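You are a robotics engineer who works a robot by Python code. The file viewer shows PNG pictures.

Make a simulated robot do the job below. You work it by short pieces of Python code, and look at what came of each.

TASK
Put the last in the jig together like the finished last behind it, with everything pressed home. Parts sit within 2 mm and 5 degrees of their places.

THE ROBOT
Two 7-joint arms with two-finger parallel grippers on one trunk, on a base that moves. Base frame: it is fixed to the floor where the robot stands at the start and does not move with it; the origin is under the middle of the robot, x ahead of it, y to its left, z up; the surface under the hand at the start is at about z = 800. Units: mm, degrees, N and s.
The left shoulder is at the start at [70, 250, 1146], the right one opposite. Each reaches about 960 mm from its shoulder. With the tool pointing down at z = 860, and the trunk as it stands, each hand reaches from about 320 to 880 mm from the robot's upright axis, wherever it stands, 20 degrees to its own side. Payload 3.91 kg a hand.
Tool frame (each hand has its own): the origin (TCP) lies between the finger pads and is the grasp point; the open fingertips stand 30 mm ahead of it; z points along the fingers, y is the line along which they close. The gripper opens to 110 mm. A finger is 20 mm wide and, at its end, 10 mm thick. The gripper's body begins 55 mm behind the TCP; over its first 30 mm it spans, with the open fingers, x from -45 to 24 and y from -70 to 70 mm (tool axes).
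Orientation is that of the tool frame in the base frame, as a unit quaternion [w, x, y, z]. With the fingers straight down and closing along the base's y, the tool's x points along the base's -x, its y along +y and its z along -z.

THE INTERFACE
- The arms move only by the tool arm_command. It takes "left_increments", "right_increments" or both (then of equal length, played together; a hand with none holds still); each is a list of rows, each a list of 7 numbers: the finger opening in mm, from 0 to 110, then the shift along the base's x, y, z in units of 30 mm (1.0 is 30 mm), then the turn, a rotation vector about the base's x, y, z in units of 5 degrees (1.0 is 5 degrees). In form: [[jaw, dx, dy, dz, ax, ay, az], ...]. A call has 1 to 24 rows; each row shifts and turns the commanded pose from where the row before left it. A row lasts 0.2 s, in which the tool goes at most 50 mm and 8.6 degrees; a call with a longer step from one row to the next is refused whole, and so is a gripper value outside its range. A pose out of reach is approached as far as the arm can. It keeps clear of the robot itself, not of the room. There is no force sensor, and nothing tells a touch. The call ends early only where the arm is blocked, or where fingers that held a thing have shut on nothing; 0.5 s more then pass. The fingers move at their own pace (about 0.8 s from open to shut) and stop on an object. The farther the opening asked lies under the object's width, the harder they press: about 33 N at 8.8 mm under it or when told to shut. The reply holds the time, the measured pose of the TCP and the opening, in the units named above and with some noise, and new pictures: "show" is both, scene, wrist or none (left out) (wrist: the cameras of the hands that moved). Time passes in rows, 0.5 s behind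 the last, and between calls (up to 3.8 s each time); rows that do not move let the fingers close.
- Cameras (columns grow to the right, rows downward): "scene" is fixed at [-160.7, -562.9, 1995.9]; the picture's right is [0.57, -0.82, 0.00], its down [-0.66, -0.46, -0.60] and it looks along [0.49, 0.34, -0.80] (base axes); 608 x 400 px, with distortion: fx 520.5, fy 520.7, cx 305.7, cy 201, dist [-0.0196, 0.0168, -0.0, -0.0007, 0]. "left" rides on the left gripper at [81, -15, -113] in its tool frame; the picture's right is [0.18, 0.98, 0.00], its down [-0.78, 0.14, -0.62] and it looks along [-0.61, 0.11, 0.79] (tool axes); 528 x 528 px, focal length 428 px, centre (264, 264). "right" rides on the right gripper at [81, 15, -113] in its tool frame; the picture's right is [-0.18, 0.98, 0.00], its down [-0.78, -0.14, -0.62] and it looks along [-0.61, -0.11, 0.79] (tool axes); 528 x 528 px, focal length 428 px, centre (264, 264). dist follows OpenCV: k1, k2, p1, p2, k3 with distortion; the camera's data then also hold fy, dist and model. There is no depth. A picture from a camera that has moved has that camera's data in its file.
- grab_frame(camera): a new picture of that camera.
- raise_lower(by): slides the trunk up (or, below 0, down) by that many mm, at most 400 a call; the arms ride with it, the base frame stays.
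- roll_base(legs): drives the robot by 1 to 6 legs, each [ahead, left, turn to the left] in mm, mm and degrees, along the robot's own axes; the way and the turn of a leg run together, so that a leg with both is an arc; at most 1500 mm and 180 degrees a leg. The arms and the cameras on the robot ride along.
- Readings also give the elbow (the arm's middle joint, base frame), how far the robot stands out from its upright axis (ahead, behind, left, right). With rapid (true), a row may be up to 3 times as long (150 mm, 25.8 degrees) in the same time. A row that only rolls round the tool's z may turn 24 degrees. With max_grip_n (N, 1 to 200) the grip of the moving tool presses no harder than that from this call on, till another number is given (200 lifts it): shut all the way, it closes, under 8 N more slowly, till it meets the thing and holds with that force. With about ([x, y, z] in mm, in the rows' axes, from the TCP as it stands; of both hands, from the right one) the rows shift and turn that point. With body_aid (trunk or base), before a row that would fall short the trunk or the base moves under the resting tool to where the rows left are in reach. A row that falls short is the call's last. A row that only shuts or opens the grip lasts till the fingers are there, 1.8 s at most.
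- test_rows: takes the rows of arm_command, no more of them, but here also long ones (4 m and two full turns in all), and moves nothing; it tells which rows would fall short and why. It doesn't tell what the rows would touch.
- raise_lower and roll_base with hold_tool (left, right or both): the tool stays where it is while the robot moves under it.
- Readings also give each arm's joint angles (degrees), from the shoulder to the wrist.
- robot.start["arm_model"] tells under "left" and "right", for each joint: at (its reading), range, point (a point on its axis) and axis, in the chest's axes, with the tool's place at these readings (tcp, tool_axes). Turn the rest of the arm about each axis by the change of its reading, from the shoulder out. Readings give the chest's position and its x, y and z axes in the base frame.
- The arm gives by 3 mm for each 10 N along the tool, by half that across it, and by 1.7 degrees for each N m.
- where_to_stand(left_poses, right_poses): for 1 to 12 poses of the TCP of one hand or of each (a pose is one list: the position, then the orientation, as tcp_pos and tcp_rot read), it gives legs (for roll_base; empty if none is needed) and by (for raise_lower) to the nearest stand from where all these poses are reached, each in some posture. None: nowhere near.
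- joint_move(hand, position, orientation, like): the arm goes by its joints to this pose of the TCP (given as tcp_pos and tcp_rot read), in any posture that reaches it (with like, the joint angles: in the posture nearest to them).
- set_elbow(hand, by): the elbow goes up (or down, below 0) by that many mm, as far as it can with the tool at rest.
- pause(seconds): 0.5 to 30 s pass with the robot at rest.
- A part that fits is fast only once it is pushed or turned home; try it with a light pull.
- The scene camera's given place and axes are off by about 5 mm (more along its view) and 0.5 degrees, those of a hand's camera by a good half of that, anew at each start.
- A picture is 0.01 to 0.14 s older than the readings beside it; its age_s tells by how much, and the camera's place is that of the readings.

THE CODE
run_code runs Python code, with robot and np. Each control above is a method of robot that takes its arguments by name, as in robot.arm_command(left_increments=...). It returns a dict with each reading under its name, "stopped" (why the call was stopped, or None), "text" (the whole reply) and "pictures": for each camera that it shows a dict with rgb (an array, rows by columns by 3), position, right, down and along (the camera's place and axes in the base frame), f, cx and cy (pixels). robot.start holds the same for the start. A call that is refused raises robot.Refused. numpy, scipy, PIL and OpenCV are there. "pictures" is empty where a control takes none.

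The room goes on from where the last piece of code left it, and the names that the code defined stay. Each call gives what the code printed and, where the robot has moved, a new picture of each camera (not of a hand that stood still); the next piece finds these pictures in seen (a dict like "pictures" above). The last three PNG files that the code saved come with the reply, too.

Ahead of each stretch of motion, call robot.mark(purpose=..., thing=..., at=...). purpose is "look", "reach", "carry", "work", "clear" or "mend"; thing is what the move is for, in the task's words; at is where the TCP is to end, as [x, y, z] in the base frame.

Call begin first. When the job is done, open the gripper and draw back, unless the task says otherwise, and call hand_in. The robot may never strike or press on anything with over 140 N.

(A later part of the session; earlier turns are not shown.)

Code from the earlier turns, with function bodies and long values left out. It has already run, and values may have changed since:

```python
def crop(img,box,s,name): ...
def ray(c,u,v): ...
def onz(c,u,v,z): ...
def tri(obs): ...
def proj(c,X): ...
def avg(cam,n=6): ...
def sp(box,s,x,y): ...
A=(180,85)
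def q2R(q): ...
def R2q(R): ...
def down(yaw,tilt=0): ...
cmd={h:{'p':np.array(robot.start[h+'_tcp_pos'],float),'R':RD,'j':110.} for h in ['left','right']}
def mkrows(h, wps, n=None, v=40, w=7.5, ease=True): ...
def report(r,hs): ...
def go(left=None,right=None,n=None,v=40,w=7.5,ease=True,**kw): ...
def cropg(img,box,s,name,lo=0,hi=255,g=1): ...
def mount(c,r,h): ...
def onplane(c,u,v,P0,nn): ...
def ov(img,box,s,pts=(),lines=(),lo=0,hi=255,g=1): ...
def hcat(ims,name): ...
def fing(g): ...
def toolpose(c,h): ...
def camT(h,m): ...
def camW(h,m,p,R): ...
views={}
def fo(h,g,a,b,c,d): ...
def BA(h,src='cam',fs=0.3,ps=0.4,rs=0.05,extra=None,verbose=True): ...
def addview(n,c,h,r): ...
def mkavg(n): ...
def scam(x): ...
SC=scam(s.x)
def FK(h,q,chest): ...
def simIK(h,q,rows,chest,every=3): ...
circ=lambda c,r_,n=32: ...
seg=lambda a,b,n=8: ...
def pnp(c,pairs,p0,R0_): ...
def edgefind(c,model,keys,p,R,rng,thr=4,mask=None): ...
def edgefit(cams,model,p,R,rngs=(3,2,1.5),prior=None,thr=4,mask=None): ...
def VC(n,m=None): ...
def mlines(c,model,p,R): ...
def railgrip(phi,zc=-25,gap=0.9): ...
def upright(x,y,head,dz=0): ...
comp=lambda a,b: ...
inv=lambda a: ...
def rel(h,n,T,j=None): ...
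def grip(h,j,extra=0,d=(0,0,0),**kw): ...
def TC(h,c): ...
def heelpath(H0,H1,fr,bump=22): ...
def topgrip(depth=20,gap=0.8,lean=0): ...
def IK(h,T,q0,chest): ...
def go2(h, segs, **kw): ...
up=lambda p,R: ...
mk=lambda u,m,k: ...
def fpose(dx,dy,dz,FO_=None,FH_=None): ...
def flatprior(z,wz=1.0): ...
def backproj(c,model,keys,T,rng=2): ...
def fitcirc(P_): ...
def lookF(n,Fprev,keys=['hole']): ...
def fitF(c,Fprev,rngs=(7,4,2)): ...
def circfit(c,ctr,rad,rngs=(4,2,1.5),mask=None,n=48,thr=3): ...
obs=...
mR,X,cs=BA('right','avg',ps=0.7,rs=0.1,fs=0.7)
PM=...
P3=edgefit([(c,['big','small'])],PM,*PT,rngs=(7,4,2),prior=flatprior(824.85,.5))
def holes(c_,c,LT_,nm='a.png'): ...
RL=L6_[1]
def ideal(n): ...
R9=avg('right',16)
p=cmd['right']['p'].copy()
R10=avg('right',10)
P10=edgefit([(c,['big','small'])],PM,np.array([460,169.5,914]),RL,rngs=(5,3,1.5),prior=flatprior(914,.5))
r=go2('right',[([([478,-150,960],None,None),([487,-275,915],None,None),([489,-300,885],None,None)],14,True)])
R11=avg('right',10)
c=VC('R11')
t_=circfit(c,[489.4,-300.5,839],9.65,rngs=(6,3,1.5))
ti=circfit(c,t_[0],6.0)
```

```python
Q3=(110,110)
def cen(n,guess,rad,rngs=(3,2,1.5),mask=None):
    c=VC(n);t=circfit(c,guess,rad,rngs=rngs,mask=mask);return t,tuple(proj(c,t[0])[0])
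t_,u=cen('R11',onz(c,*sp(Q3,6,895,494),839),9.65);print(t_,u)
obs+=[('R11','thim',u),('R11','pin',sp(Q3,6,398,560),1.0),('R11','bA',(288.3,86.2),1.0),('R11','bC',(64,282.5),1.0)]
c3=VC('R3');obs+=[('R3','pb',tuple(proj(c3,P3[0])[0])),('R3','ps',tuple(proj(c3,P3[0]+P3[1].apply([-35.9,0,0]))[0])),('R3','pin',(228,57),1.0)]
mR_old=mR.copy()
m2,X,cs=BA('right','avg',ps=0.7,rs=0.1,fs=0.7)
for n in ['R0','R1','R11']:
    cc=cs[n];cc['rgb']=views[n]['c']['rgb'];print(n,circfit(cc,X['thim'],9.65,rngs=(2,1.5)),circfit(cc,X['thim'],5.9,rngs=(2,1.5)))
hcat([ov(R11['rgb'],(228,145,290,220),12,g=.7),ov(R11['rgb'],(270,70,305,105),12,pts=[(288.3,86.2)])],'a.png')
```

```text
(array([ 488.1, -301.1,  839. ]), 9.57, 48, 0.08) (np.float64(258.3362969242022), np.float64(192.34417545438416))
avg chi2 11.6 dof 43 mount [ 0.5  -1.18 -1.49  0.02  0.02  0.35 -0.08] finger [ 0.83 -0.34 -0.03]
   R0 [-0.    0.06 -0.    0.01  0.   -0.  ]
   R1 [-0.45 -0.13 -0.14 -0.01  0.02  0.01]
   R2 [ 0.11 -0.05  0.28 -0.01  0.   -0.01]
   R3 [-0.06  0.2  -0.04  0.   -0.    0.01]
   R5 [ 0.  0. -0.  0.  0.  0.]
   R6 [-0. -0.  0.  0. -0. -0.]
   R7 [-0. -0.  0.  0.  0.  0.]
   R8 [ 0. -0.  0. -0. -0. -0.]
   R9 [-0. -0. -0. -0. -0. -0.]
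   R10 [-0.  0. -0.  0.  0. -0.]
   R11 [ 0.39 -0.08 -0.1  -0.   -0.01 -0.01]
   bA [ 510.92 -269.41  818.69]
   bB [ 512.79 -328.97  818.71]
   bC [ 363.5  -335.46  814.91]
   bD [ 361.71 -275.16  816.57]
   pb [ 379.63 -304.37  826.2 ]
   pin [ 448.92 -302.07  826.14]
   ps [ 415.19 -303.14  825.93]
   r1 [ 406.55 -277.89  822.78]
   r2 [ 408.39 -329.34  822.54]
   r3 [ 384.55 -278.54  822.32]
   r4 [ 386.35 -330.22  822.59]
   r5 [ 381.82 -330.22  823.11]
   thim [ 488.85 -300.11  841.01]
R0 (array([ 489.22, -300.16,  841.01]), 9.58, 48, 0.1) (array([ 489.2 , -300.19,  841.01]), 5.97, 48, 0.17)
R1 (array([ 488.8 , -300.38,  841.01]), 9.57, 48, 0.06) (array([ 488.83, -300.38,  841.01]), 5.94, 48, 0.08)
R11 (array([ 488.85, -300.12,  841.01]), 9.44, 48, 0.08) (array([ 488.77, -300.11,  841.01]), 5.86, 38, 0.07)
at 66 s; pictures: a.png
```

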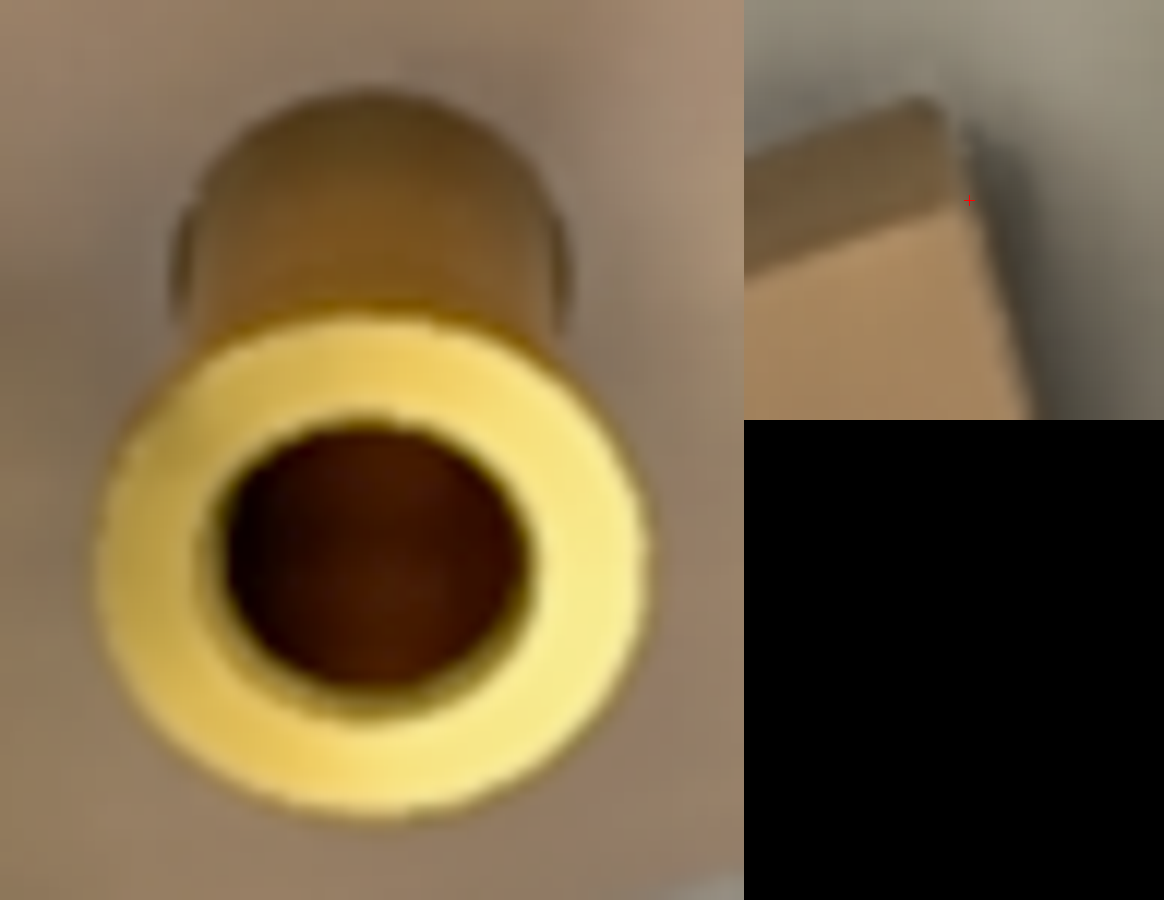

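```python
XB=dict(X)
t_,u=cen('R11',onz(VC('R11'),*u,840.3),9.5);print(t_)
Tg=(t_[0]+[0,0,26.8],down(-96.2))
r=go(right=[rel('right','R11',Tg,27)],n=3)
R12=avg('right',10);addview('R12',R12,'right',r);c=VC('R12')
def yellow(img,box):
    a=img[box[1]:box[3],box[0]:box[2]].astype(int);m=((a[...,0]-a[...,2])>70)&(a[...,1]>100);ys,xs=np.nonzero(m);return (xs.min()+xs.max())/2+box[0],(ys.min()+ys.max())/2+box[1]
ov(R12['rgb'],(205,150,315,250),10,lines=[proj(c,circ(t_[0],t_[1]))]).save('a.png')
for z in [839,840.3,841.5]:
    t2=circfit(c,onz(c,*proj(c,t_[0])[0],z),9.5,rngs=(4,2,1.5));print(t2,views['R12']['avg'][1].inv().apply(t2[0]-views['R12']['avg'][0]))
```

```text
(array([ 488.32, -300.43,  840.3 ]), 9.5, 48, 0.08)
right t 66.9 pos [ 489.  -299.8  869.6] err [1.5  1.32 2.77] roterr [ 0.05 -0.2  -0.19] gap 26.9 J [76.8, 62.7, -88.0, 119.0, -100.1, 84.2, -27.1] stop None
R12 cam [ 487.25 -299.32  869.06] tcp [ 489.  -299.8  869.6] cmd [ 487.5  -301.12  866.83] rot [ 0.04 -0.04 -0.13]
(array([ 489.08, -300.46,  839.  ]), 9.53, 48, 0.08) [-0.87  1.04 30.33]
(array([ 489.3 , -299.73,  840.3 ]), 9.45, 48, 0.08) [-0.12  1.18 29.03]
(array([ 489.49, -299.06,  841.5 ]), 9.37, 48, 0.08) [ 0.58  1.3  27.83]
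at 67 s; pictures: scene, right, a.png
```

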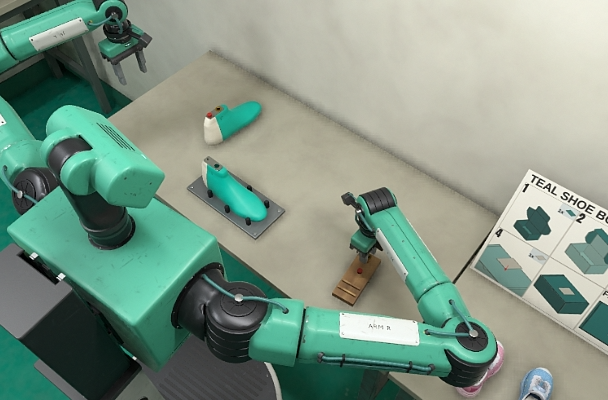

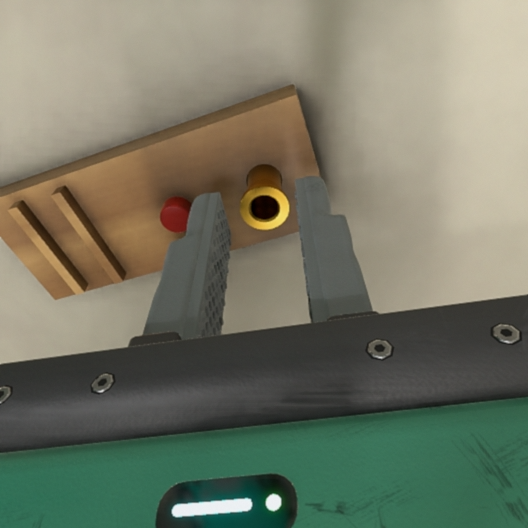

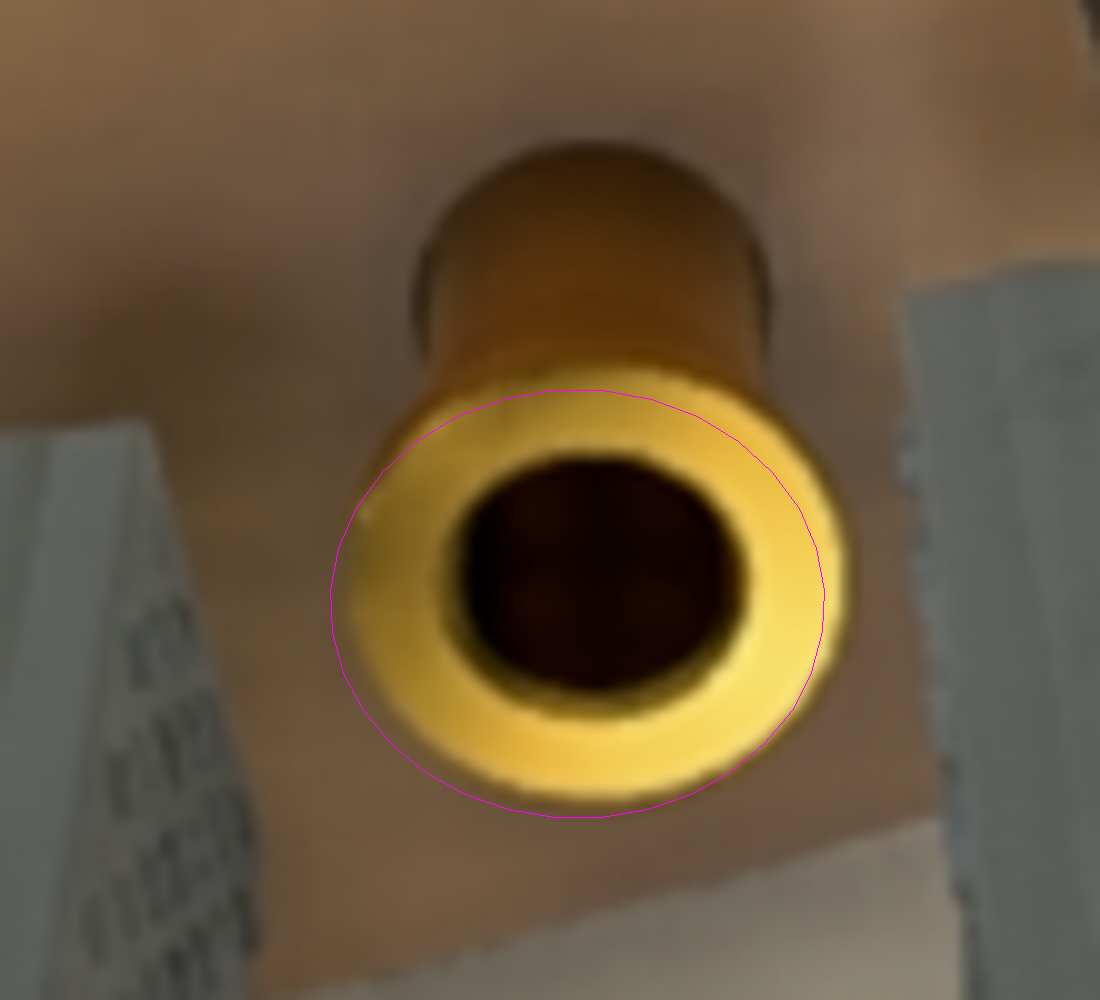

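```python
p=cmd['right']['p']+cmd['right']['R'].apply([0,1.0,2.7])
r=go2('right',[([(p,None,None)],1,False),([(None,None,0)],1,False)],max_grip_n=30)
R13=avg('right',8);addview('R13',R13,'right',r)
if 16.5<r['right_finger_gap']<20.5:
    robot.mark(purpose='carry',thing='brass thimble',at=[460,169,944])
    r=go(right=[(cmd['right']['p']+[0,0,19],None,None)],n=3)
    R14=avg('right',10);addview('R14',R14,'right',r)
    ct=TC('right',R14);ls=[proj(ct,circ([0,0,26.7],9.5)),proj(ct,circ([0,0,26.7+37],6.7))]
    hcat([ov(c_['rgb'],(225,135,300,240),8,lines=ls,g=.7) for c_ in (R13,R14)],'a.png')
```

```text
right t 68.1 pos [ 488.7 -299.7  867.4] err [0.2  1.52 3.27] roterr [ 0.06 -0.04 -0.19] gap 17.3 J [76.6, 62.6, -88.1, 118.6, -100.2, 84.0, -27.4] stop None
R13 cam [ 488.71 -300.6   865.82] tcp [ 488.7 -299.7  867.4] cmd [ 488.5  -301.22  864.13] rot [ 0.05 -0.   -0.13]
right t 69.3 pos [ 489.5 -301.1  884.4] err [1.   0.12 1.27] roterr [ 0.06 -0.04 -0.19] gap 17.3 J [77.9, 63.0, -86.9, 119.2, -98.6, 85.8, -27.3] stop None
R14 cam [ 488.52 -301.29  885.36] tcp [ 489.5 -301.1  884.4] cmd [ 488.5  -301.22  883.13] rot [-0.03  0.02 -0.18]
at 69 s; pictures: scene, right, a.png
```

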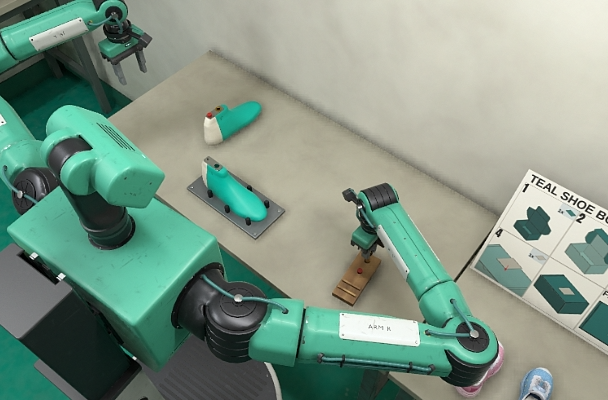

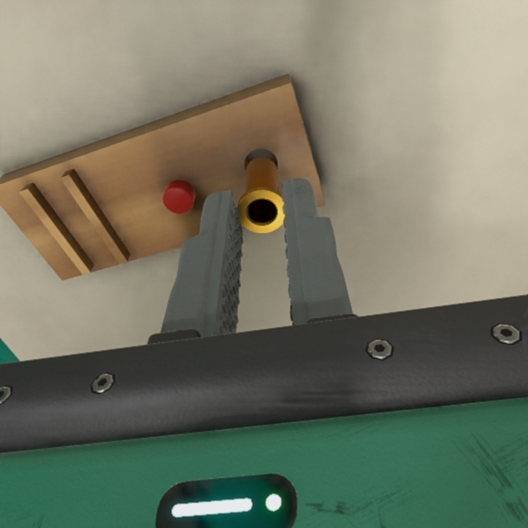

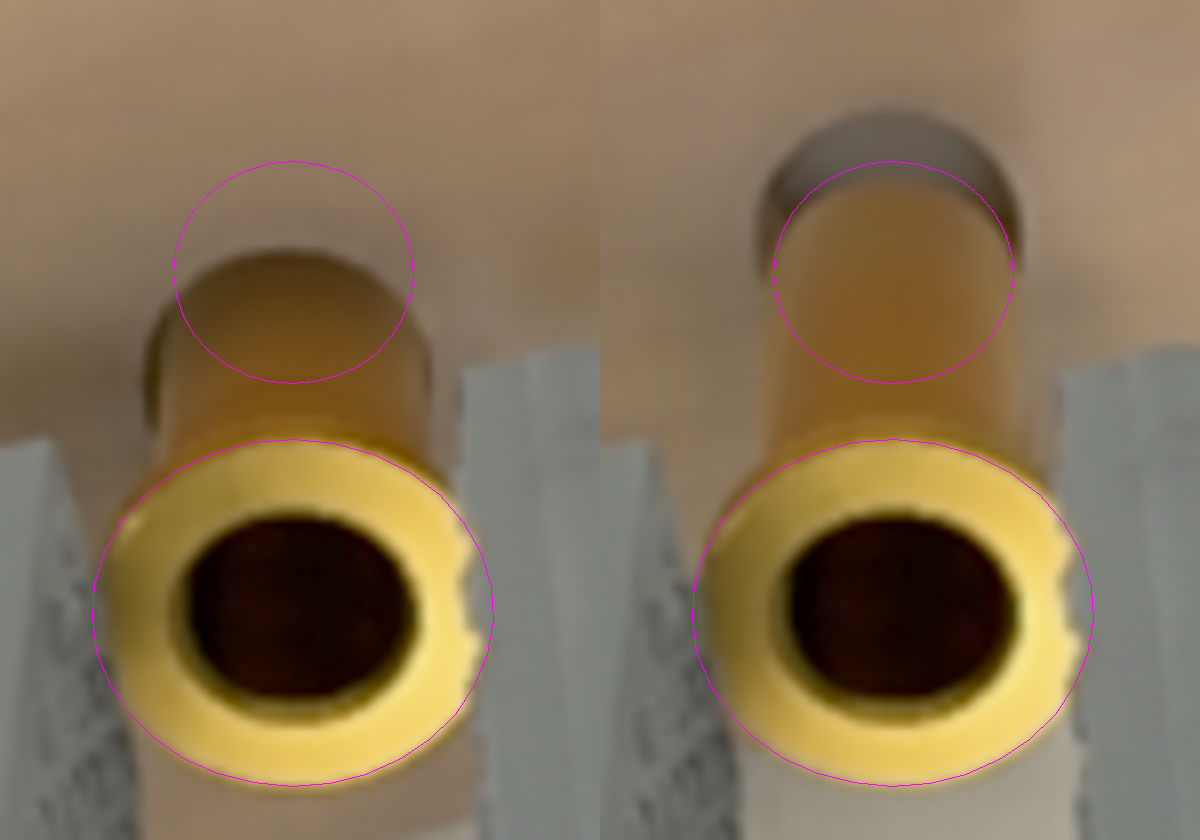

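```python
ct=TC('right',R14)
mf=lambda u,m,k:abs(m[1])<7.0
for z in [26,26.7,27.5]:print(circfit(ct,[0,0,z],9.5,rngs=(2,1.5),mask=mf),circfit(ct,[0,0,z],5.9,rngs=(1.2,1)))
# board hole in the tool frame
for n,z in [('R14',884.9-816.5),('R13',866.6-816.5),('R12',869.3-816.5),('R11',885.3-816.5)]:
    cc=TC('right',views[n]['c']);g={'R14':(0,0),'R13':(0,0),'R12':(0,1),'R11':(-1,-1.3)}[n]
    print(n,circfit(cc,[*g,z],7.5,rngs=(3,2,1.5),mask=lambda u,m,k:m[0]>-2.5,thr=2))
for L in [32,34,36]:print(L,circfit(ct,[0,0,26.7+L],6.6,rngs=(3,2,1.5),mask=lambda u,m,k:m[0]>0.5,thr=2))
from scipy.ndimage import gaussian_filter
a=R14['rgb'].astype(float);sat=(a[...,0]-a[...,2])/(a[...,0]+a[...,2]+1);g=np.clip((sat-.1)/.6*255,0,255).astype(np.uint8)
hcat([ov(np.dstack([g]*3),(235,140,290,205),11,lines=[proj(ct,circ([0,0,26.7+L],6.7)) for L in(10,22,34)]),ov(R14['rgb'],(235,140,290,205),11,hi=150)],'a.png')
```

```text
(array([ 0.37,  0.28, 26.  ]), 9.39, 24, 0.04) (array([ 0.31,  0.21, 26.  ]), 5.86, 44, 0.04)
(array([-0.05,  0.18, 26.7 ]), 9.45, 24, 0.04) (array([-0.11,  0.13, 26.7 ]), 5.89, 44, 0.04)
(array([-0.51,  0.09, 27.5 ]), 9.5, 24, 0.05) (array([-0.58,  0.04, 27.5 ]), 5.92, 44, 0.05)
R14 (array([ 0.02, -0.27, 68.4 ]), 7.68, 30, 0.11)
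R13 (array([ 0.47, -0.16, 50.1 ]), 7.56, 30, 0.19)
R12 (array([-0.43,  1.03, 52.8 ]), 7.77, 30, 0.09)
R11 (array([-1.72, -1.59, 68.8 ]), 7.74, 30, 0.11)
32 (array([ 0.47,  0.09, 58.7 ]), 7.32, 20, 0.16)
34 (array([-0.51, -0.1 , 60.7 ]), 7.41, 20, 0.16)
36 (array([-1.48, -0.27, 62.7 ]), 7.51, 21, 0.18)
at 69 s; pictures: a.png
```

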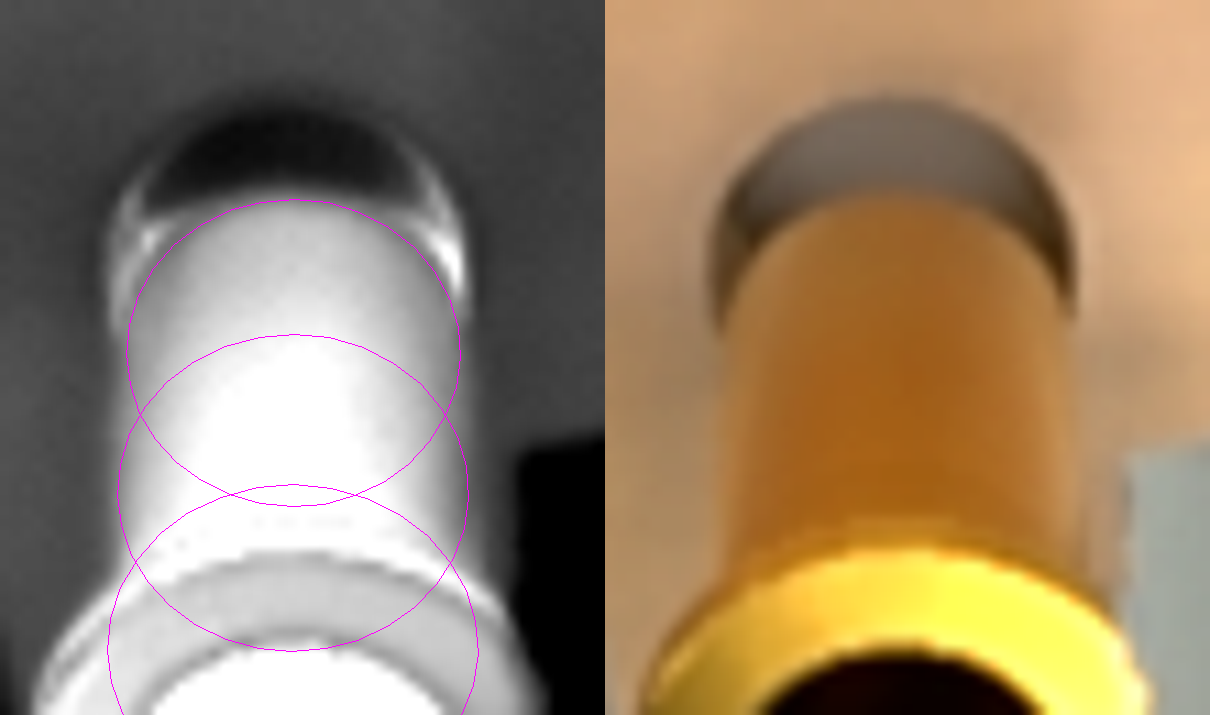

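```python
robot.mark(purpose='carry',thing='brass thimble',at=[460,169,944])
p=cmd['right']['p'].copy()
r=go2('right',[([(p+[0,0,14],None,None),([486,-260,950],None,None),([478,-130,995],None,None),([462,100,1000],None,None),([459,161.5,989],None,None)],16,True)])
def lookP(n,Pprev,mask=None,keys=['big','small'],zp=914.4,wz=1.0,N=10,rngs=(6,3,1.5)):
    c_=avg('right',N);addview(n,c_,'right',r);c=VC(n)
    P_=edgefit([(c,keys)],PM,*Pprev,rngs=rngs,prior=flatprior(zp,wz),mask=mask)
    T=views[n]['avg'];print('plate',P_[0],P_[1].as_euler('ZYX',degrees=True)[0].round(2),'big in tool',T[1].inv().apply(P_[0]-T[0]),'small in tool',T[1].inv().apply(P_[0]+P_[1].apply([-35.9,0,0])-T[0]))
    return c,P_
c,P15=lookP('R15',(np.array([459.8,169.6,914.4]),P10[1]),mask=lambda u,m,k:u[1]<155)
tl=[proj(ct,circ([-.05,0.15,26.7],9.45)),proj(ct,circ([0,0,26.7+34.5],6.75))]
ov(c['rgb'],(205,20,305,240),5,lines=mlines(c,PM,*P15)+tl).save('a.png')
```

```text
right t 73.5 pos [458.6 160.7 992.1] err [-0.4 -0.8  3.1] roterr [-0.03 -0.11 -0.11] gap 17.3 J [90.4, -2.7, -84.8, 92.4, -89.5, 95.0, 11.4] stop None
R15 cam [458.91 160.31 991.1 ] tcp [458.6 160.7 992.1] cmd [459.  161.5 989. ] rot [-0.02 -0.04 -0.12]
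edges 66 rms 0.24 sd [0.06 0.1  0.3  0.04 0.04 0.12]
plate [458.94 169.48 914.71] -96.57 big in tool [ 8.83 -0.79 76.9 ] small in tool [44.73 -0.59 76.95]
at 74 s; pictures: scene, right, a.png
```

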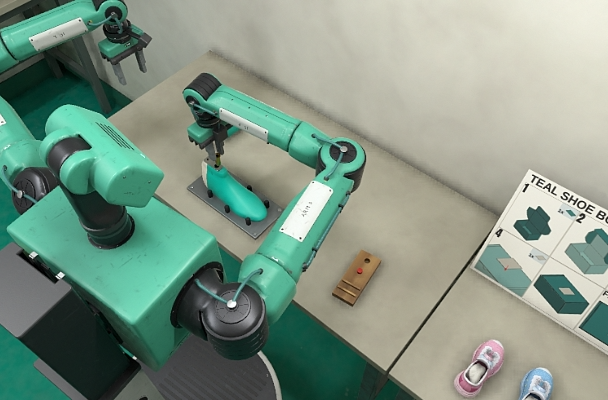

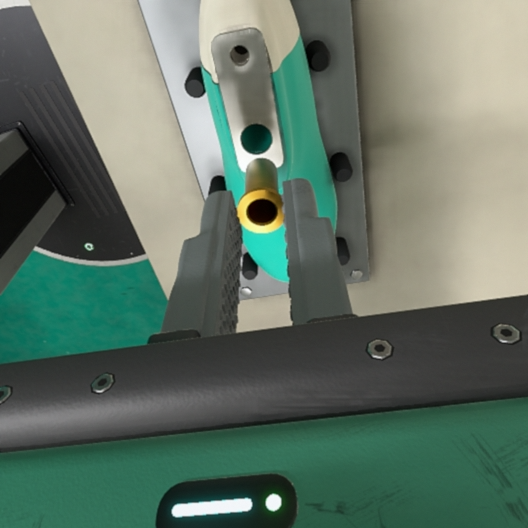

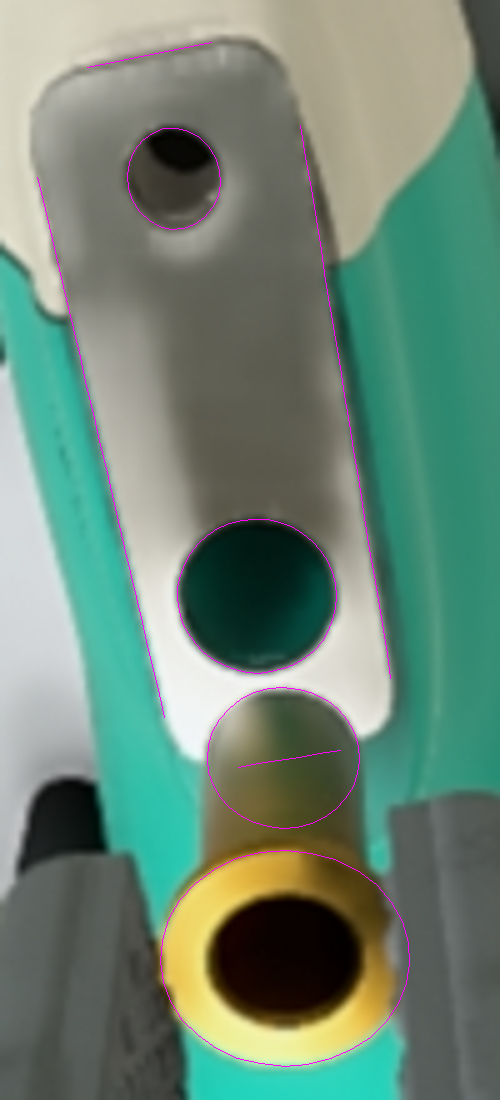

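```python
print(circfit(TC('right',views['R15']['c']),[0,0,61.2],6.75,rngs=(2,1.5),mask=lambda u,m,k:m[0]>-0.5))
RT=views['R15']['avg'][1]
r=go(right=[(cmd['right']['p']+RT.apply([8.83,-0.8,8.3]),None,None)],n=3)
c,P16=lookP('R16',P15,mask=lambda u,m,k:k=='small' or m[0]<-3)
S3=avg('scene',10)
hcat([ov(c['rgb'],(215,45,295,240),6,lines=mlines(c,PM,*P16)+tl),ov(S3['rgb'],(195,135,240,185),16)],'a.png')
```

```text
(array([-0.37, -0.17, 61.2 ]), 6.95, 26, 0.09)
right t 74.4 pos [459.1 169.3 981.2] err [-0.07 -1.08  0.49] roterr [-0.03 -0.11 -0.19] gap 17.3 J [89.8, -4.0, -85.5, 91.0, -90.2, 94.4, 11.3] stop None
R16 cam [459.33 168.16 981.52] tcp [459.1 169.3 981.2] cmd [459.17 170.38 980.71] rot [-0.11 -0.07 -0.16]
edges 41 rms 0.43 sd [0.11 0.11 0.33 0.04 0.04 0.2 ]
plate [459.5  169.41 914.32] -96.5 big in tool [ 0.7   0.17 67.04] small in tool [36.6   0.3  67.04]
at 74 s; pictures: scene, right, a.png
```

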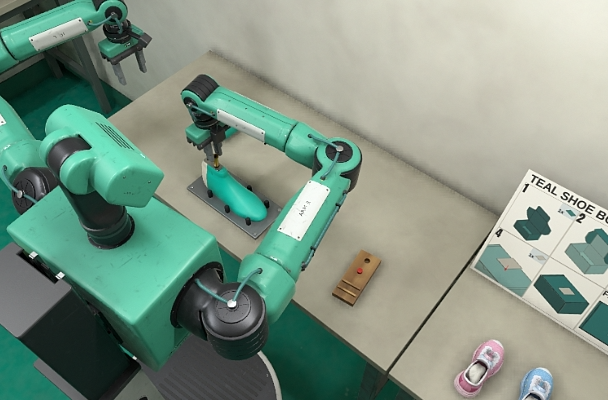

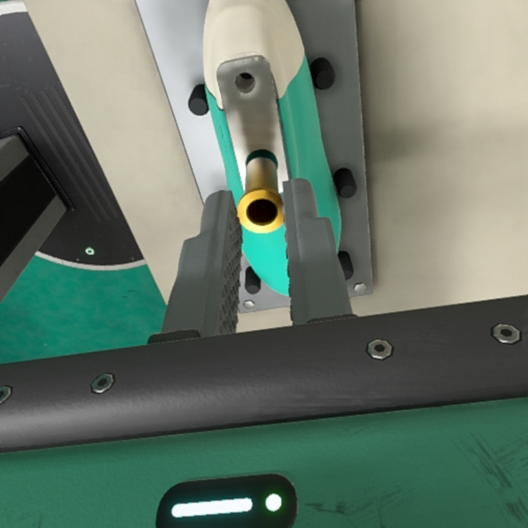

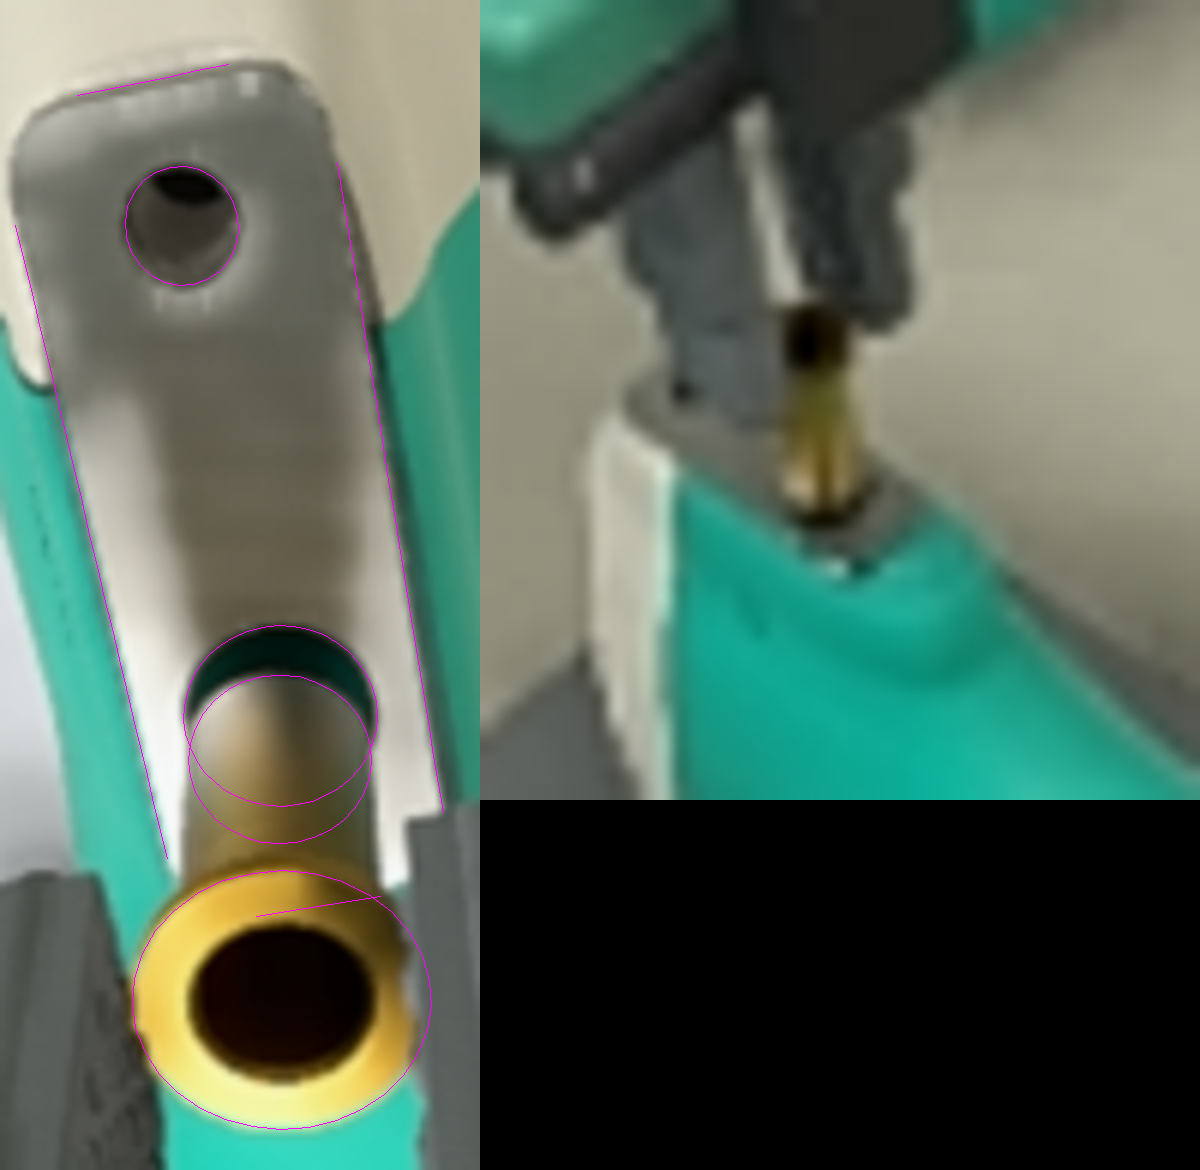

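```python
r=go(right=[(cmd['right']['p']+RT.apply([0.6,0.15,2]),None,None),(cmd['right']['p']+RT.apply([0.6,0.15,6.5]),None,None)],n=3,ease=False)
c,P17=lookP('R17',P16,keys=['small','sL','sR','eS'],mask=lambda u,m,k:k=='small' or (k in('sL','sR') and m[0]<-3),wz=3,rngs=(4,2,1.5))
hcat([ov(c['rgb'],(215,55,295,240),6,lines=mlines(c,PM,*P17)+tl),ov(c['rgb'],(235,135,290,205),14)],'a.png')
```

```text
right t 75.3 pos [459.8 172.  974.5] err [0.42 1.03 0.29] roterr [-0.03 -0.11 -0.19] gap 17.3 J [89.4, -4.2, -86.0, 90.8, -90.7, 93.9, 11.2] stop None
R17 cam [459.25 170.49 977.09] tcp [459.8 172.  974.5] cmd [459.38 170.97 974.21] rot [-0.05 -0.01 -0.15]
edges 56 rms 0.48 sd [0.08 0.09 0.15 0.04 0.04 0.17]
plate [459.48 170.75 914.47] -96.5 big in tool [-0.56  0.04 61.33] small in tool [35.34  0.18 61.36]
at 75 s; pictures: scene, right, a.png
```

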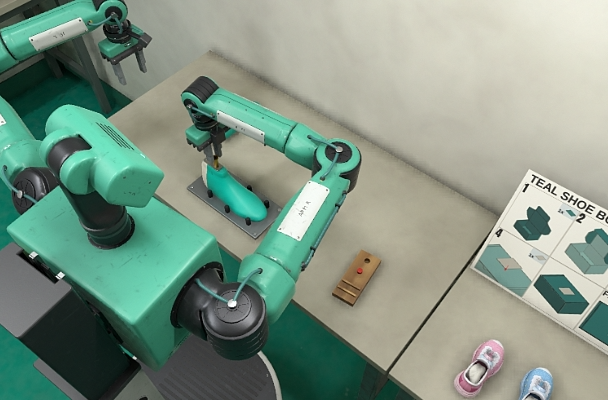

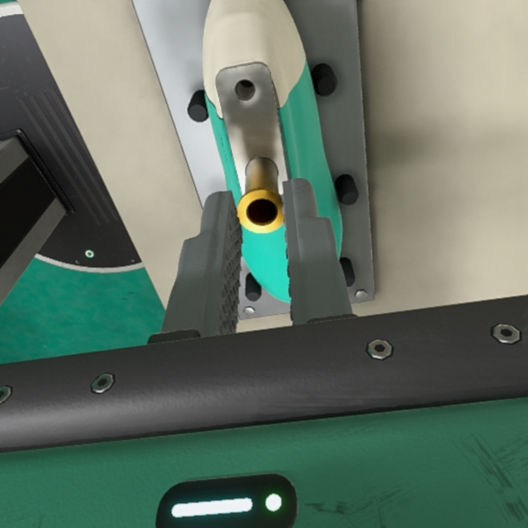

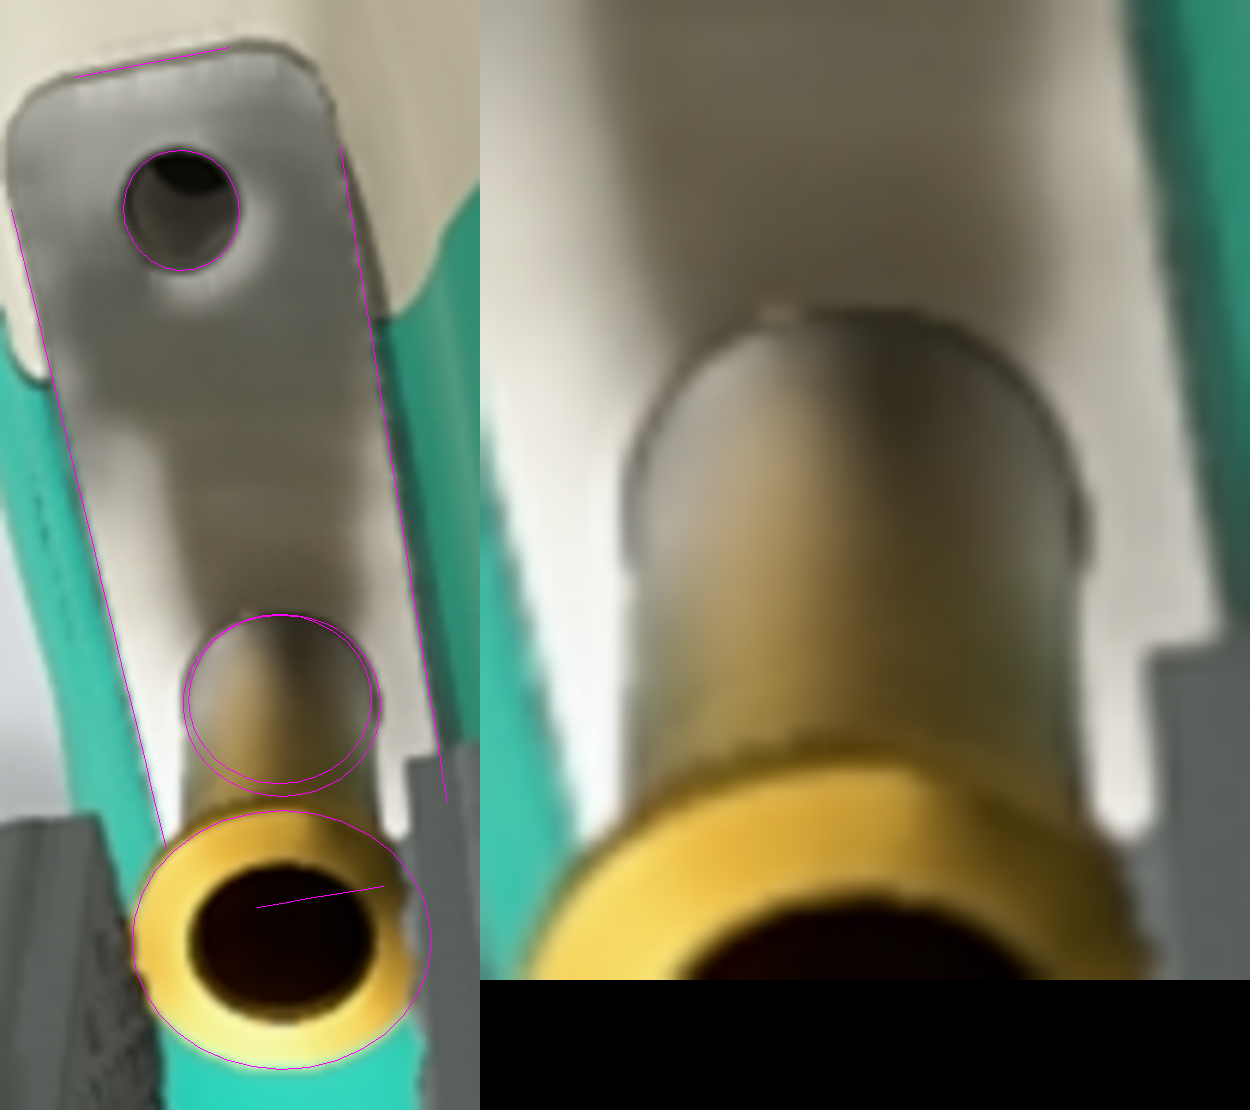

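```python
r=go(right=[(cmd['right']['p']+RT.apply([-0.15,0.05,8]),None,None)],n=3,ease=False)
c,P18=lookP('R18',P17,keys=['small','sL','sR','eS'],mask=lambda u,m,k:k=='small' or (k in('sL','sR') and m[0]<-8),wz=3,rngs=(4,2,1.5))
hcat([ov(c['rgb'],(215,55,295,240),6,lines=mlines(c,PM,*P18)+tl),ov(c['rgb'],(235,145,290,215),14)],'a.png')
```

```text
right t 76.3 pos [458.9 170.8 966.2] err [-0.52 -0.02 -0.01] roterr [ 0.05 -0.2  -0.19] gap 17.3 J [88.7, -4.0, -86.7, 91.0, -91.4, 93.3, 11.2] stop None
R18 cam [458.72 169.9  966.94] tcp [458.9 170.8 966.2] cmd [459.42 170.82 966.21] rot [-0.04 -0.09 -0.18]
edges 49 rms 0.47 sd [0.12 0.1  0.25 0.04 0.04 0.25]
plate [459.46 169.74 914.57] -95.24 big in tool [-0.6   0.66 52.  ] small in tool [35.29 -0.   52.05]
at 76 s; pictures: scene, right, a.png
```

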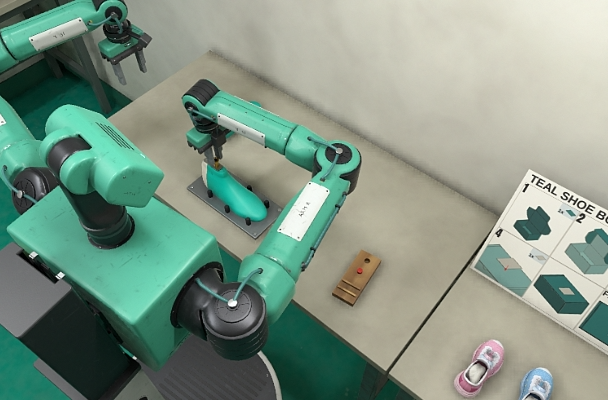

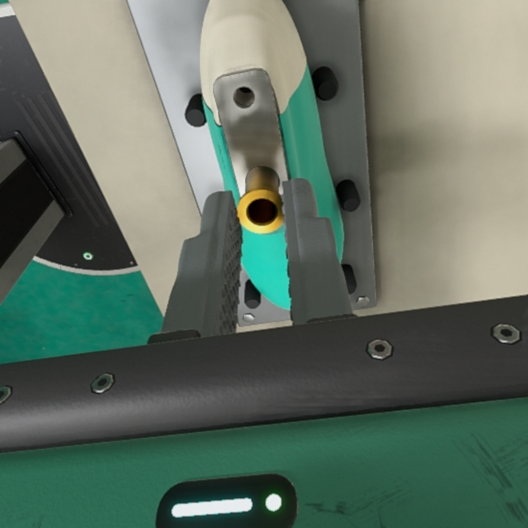

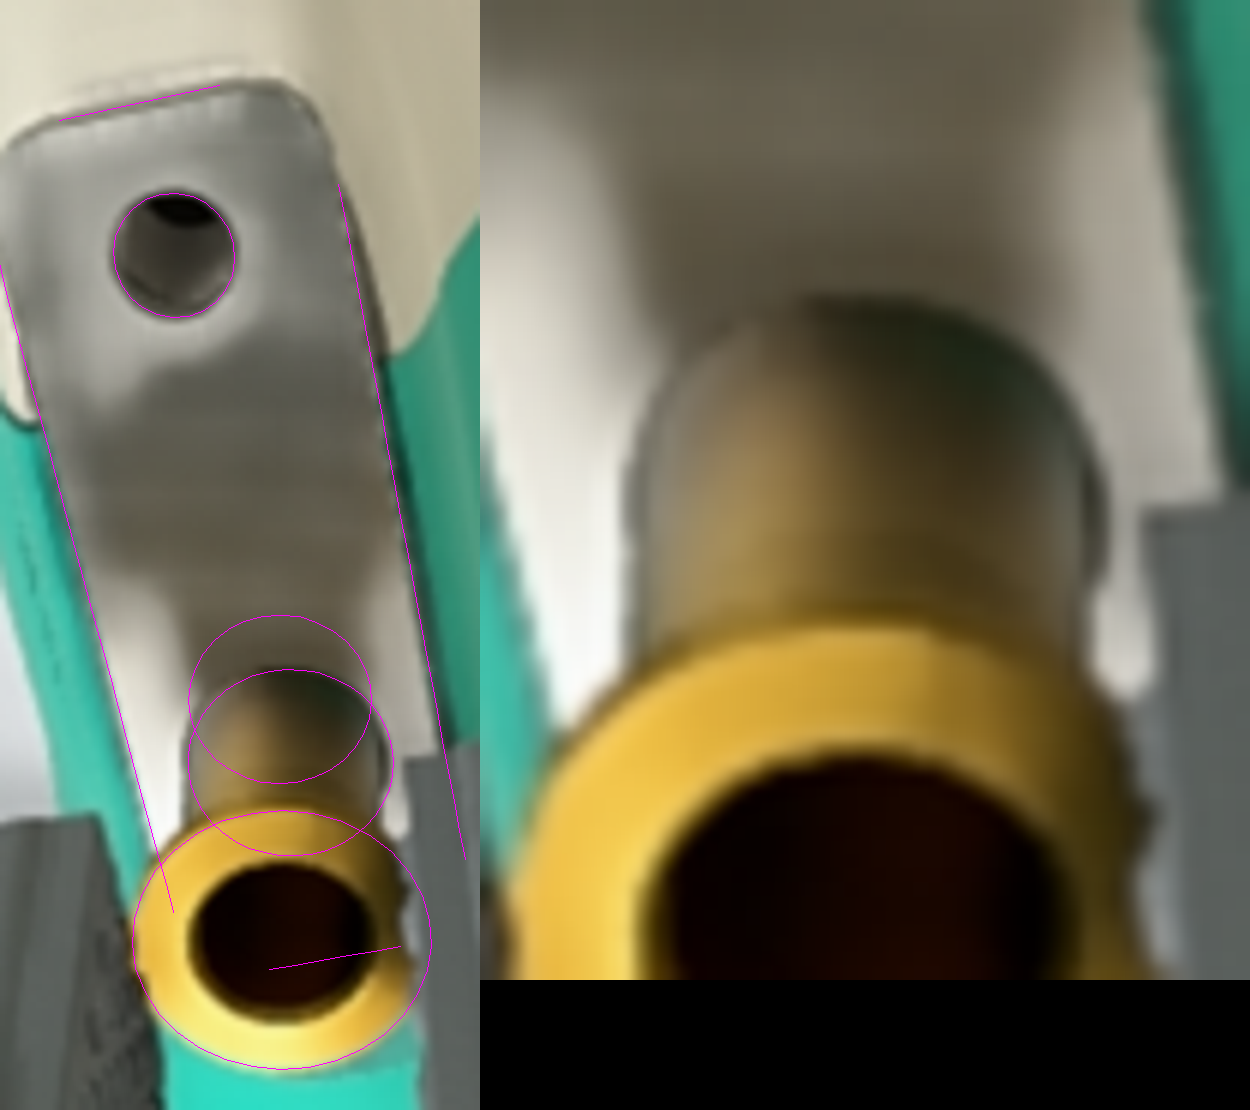

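```python
robot.mark(purpose='work',thing='brass thimble',at=[459.5,170,944])
r=go(right=[(cmd['right']['p']+RT.apply([-0.3,0.2,21]),None,None)],n=5)
c,P19=lookP('R19',P17,keys=['small','sL','sR','eS'],mask=lambda u,m,k:k=='small' or (k in('sL','sR') and m[0]<-14),wz=3,rngs=(4,2,1.5))
hcat([ov(c['rgb'],(205,75,295,240),6,lines=mlines(c,PM,*P19)+tl),ov(c['rgb'],(222,97,270,145),16,hi=200,g=.7)],'a.png')
```

```text
right t 77.6 pos [459.9 170.  946. ] err [ 0.32 -0.54  0.79] roterr [-0.03 -0.11 -0.19] gap 17.3 J [87.2, -4.1, -88.3, 90.9, -92.9, 91.8, 11.1] stop None
R19 cam [458.66 170.1  946.23] tcp [459.9 170.  946. ] cmd [459.58 170.54 945.21] rot [-0.1  -0.02 -0.16]
edges 45 rms 0.64 sd [0.15 0.2  0.58 0.04 0.04 0.28]
plate [459.56 169.41 915.22] -95.95 big in tool [-0.6   0.35 30.89] small in tool [35.3   0.14 30.89]
at 78 s; pictures: scene, right, a.png
```

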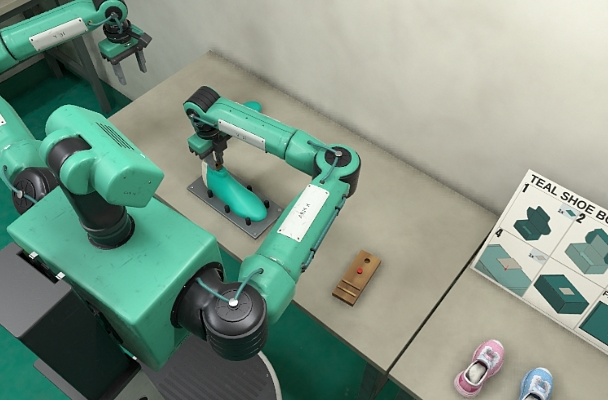

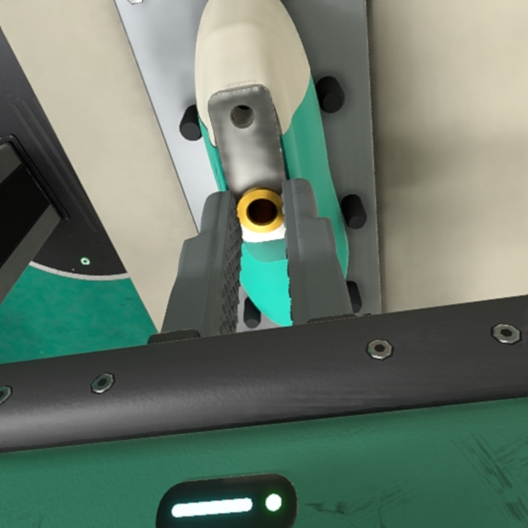

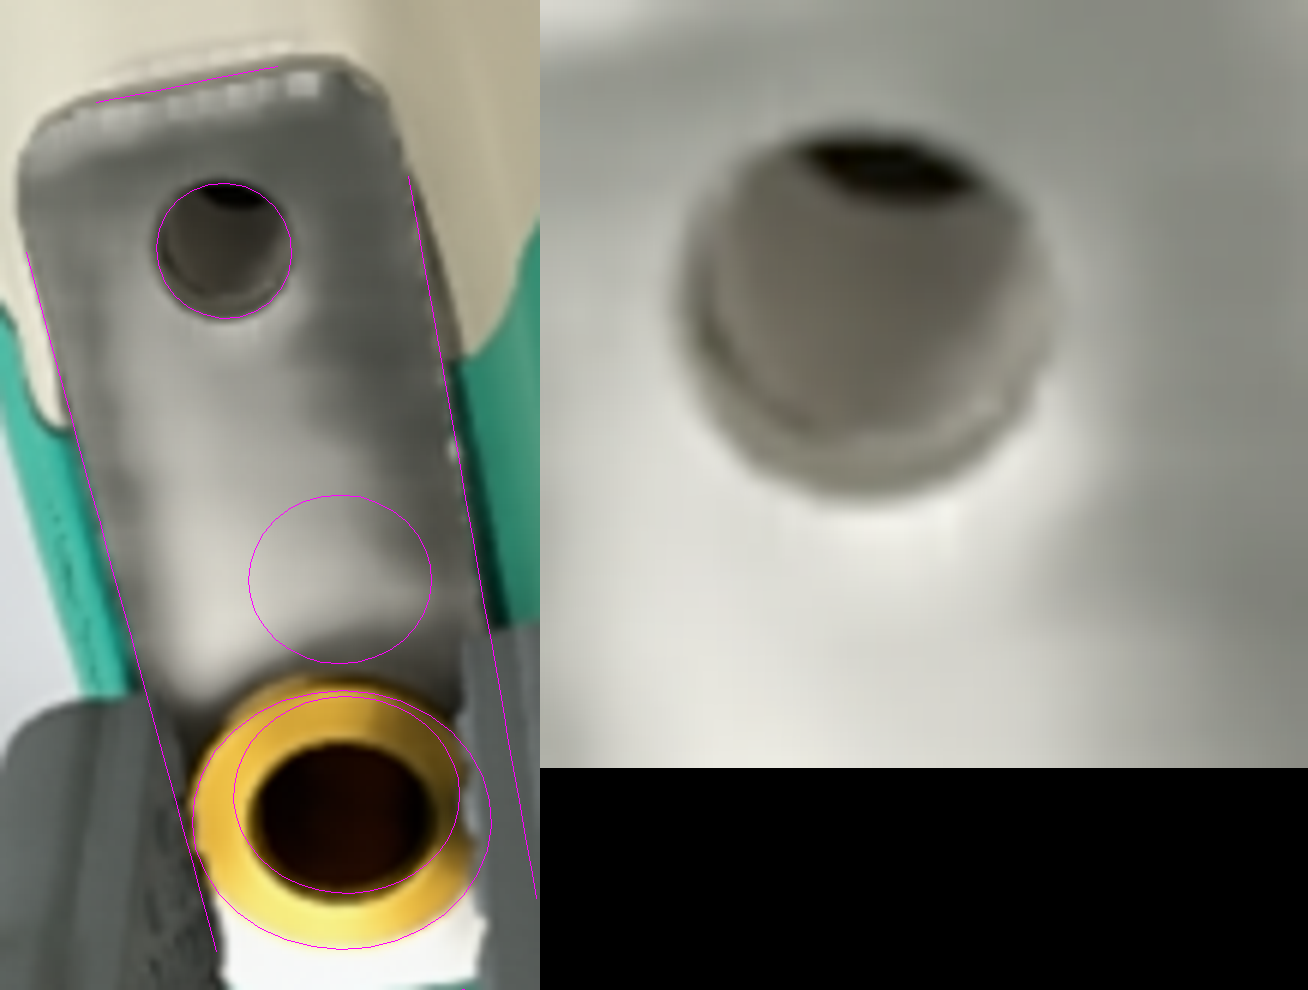

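```python
c7=VC('L7')
fp=tri([(c7,*sp((0,160),7,980-788,1120-318)),(SC,*sp(A,8,235,236))]);print('finished pin top',fp)
nfin=np.array([0.05,1,0]);nfin/=np.linalg.norm(nfin)
for nm,uv,off in [('pin top L',(735,286),0),('pin top R',(846,353),0),('pin bot R',(803,404),0),('plate top edge',(850,455),-10.9),('plate bot edge',(835,478),-10.9),('heel top',(752,426),-12.3),('flange top',(957,486),0),('flange bot',(946,503),0)]:
    print(nm,onplane(c7,*sp((0,160),7,980-uv[0],1120-uv[1]),fp[0]+nfin*off,nfin))
p=cmd['right']['p'].copy()
r=go2('right',[([(None,None,24)],1,False),([(p+[0,0,7],None,24)],2,False)])
c,P20=lookP('R20',P19,keys=['small','sL','sR','eS'],mask=lambda u,m,k:k=='small' or (k in('sL','sR') and m[0]<-14),wz=3,rngs=(4,2,1.5))
ov(c['rgb'],(205,75,300,240),6,lines=mlines(c,PM,*P20)+[proj(c,circ(P20[0]+[0,0,h_],9.45)) for h_ in (2,4.3)]).save('a.png')
r=go2('right',[([(None,None,0)],1,False),([(p+[0,0,2],None,None)],1,False),([(p+[0,0,-10],None,None)],4,False)])
c,P21=lookP('R21',P19,keys=['small','sL','sR','eS'],mask=lambda u,m,k:k=='small' or (k in('sL','sR') and m[0]<-14),wz=3,rngs=(4,2,1.5))
ov(c['rgb'],(205,75,300,240),6,lines=mlines(c,PM,*P21)).save('b.png')
```

```text
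finished pin top (array([600.01, 323.27, 910.45]), [2.08, 2.08])
pin top L [594.49 323.55 911.88]
pin top R [609.24 322.81 911.95]
pin bot R [609.   322.82 904.78]
plate top edge [620.22 311.35 903.49]
plate bot edge [620.51 311.33 900.61]
heel top [610.48 310.43 900.57]
flange top [627.5  321.9  906.13]
flange bot [627.74 321.88 904.  ]
right t 78.9 pos [460.4 170.3 951.6] err [ 0.82 -0.24 -0.61] roterr [-0.17  0.22 -0.03] gap 23.4 J [87.7, -4.0, -87.8, 90.9, -92.3, 92.4, 11.1] stop None
R20 cam [460.26 170.16 951.28] tcp [460.4 170.3 951.6] cmd [459.58 170.54 952.21] rot [-0.2   0.12 -0.05]
edges 44 rms 0.5 sd [0.15 0.08 0.17 0.04 0.04 0.31]
plate [460.53 170.24 914.49] -95.32 big in tool [ 0.11  0.29 36.95] small in tool [36.   -0.25 36.88]
right t 80.5 pos [458.2 171.  947.2] err [-1.38  0.46 11.99] roterr [ 0.05 -0.2  -0.19] gap 0.0 J [87.2, -4.1, -88.4, 90.8, -93.2, 91.7, 11.1] stop None
R21 cam [459.92 170.23 946.19] tcp [458.2 171.  947.2] cmd [459.58 170.54 935.21] rot [ 0.03 -0.28 -0.13]
edges 43 rms 0.6 sd [0.18 0.17 0.53 0.04 0.04 0.32]
plate [459.07 170.31 914.84] -96.17 big in tool [-0.39 -0.09 31.86] small in tool [35.51 -0.14 31.96]
at 81 s; pictures: scene, right, a.png, b.png
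```

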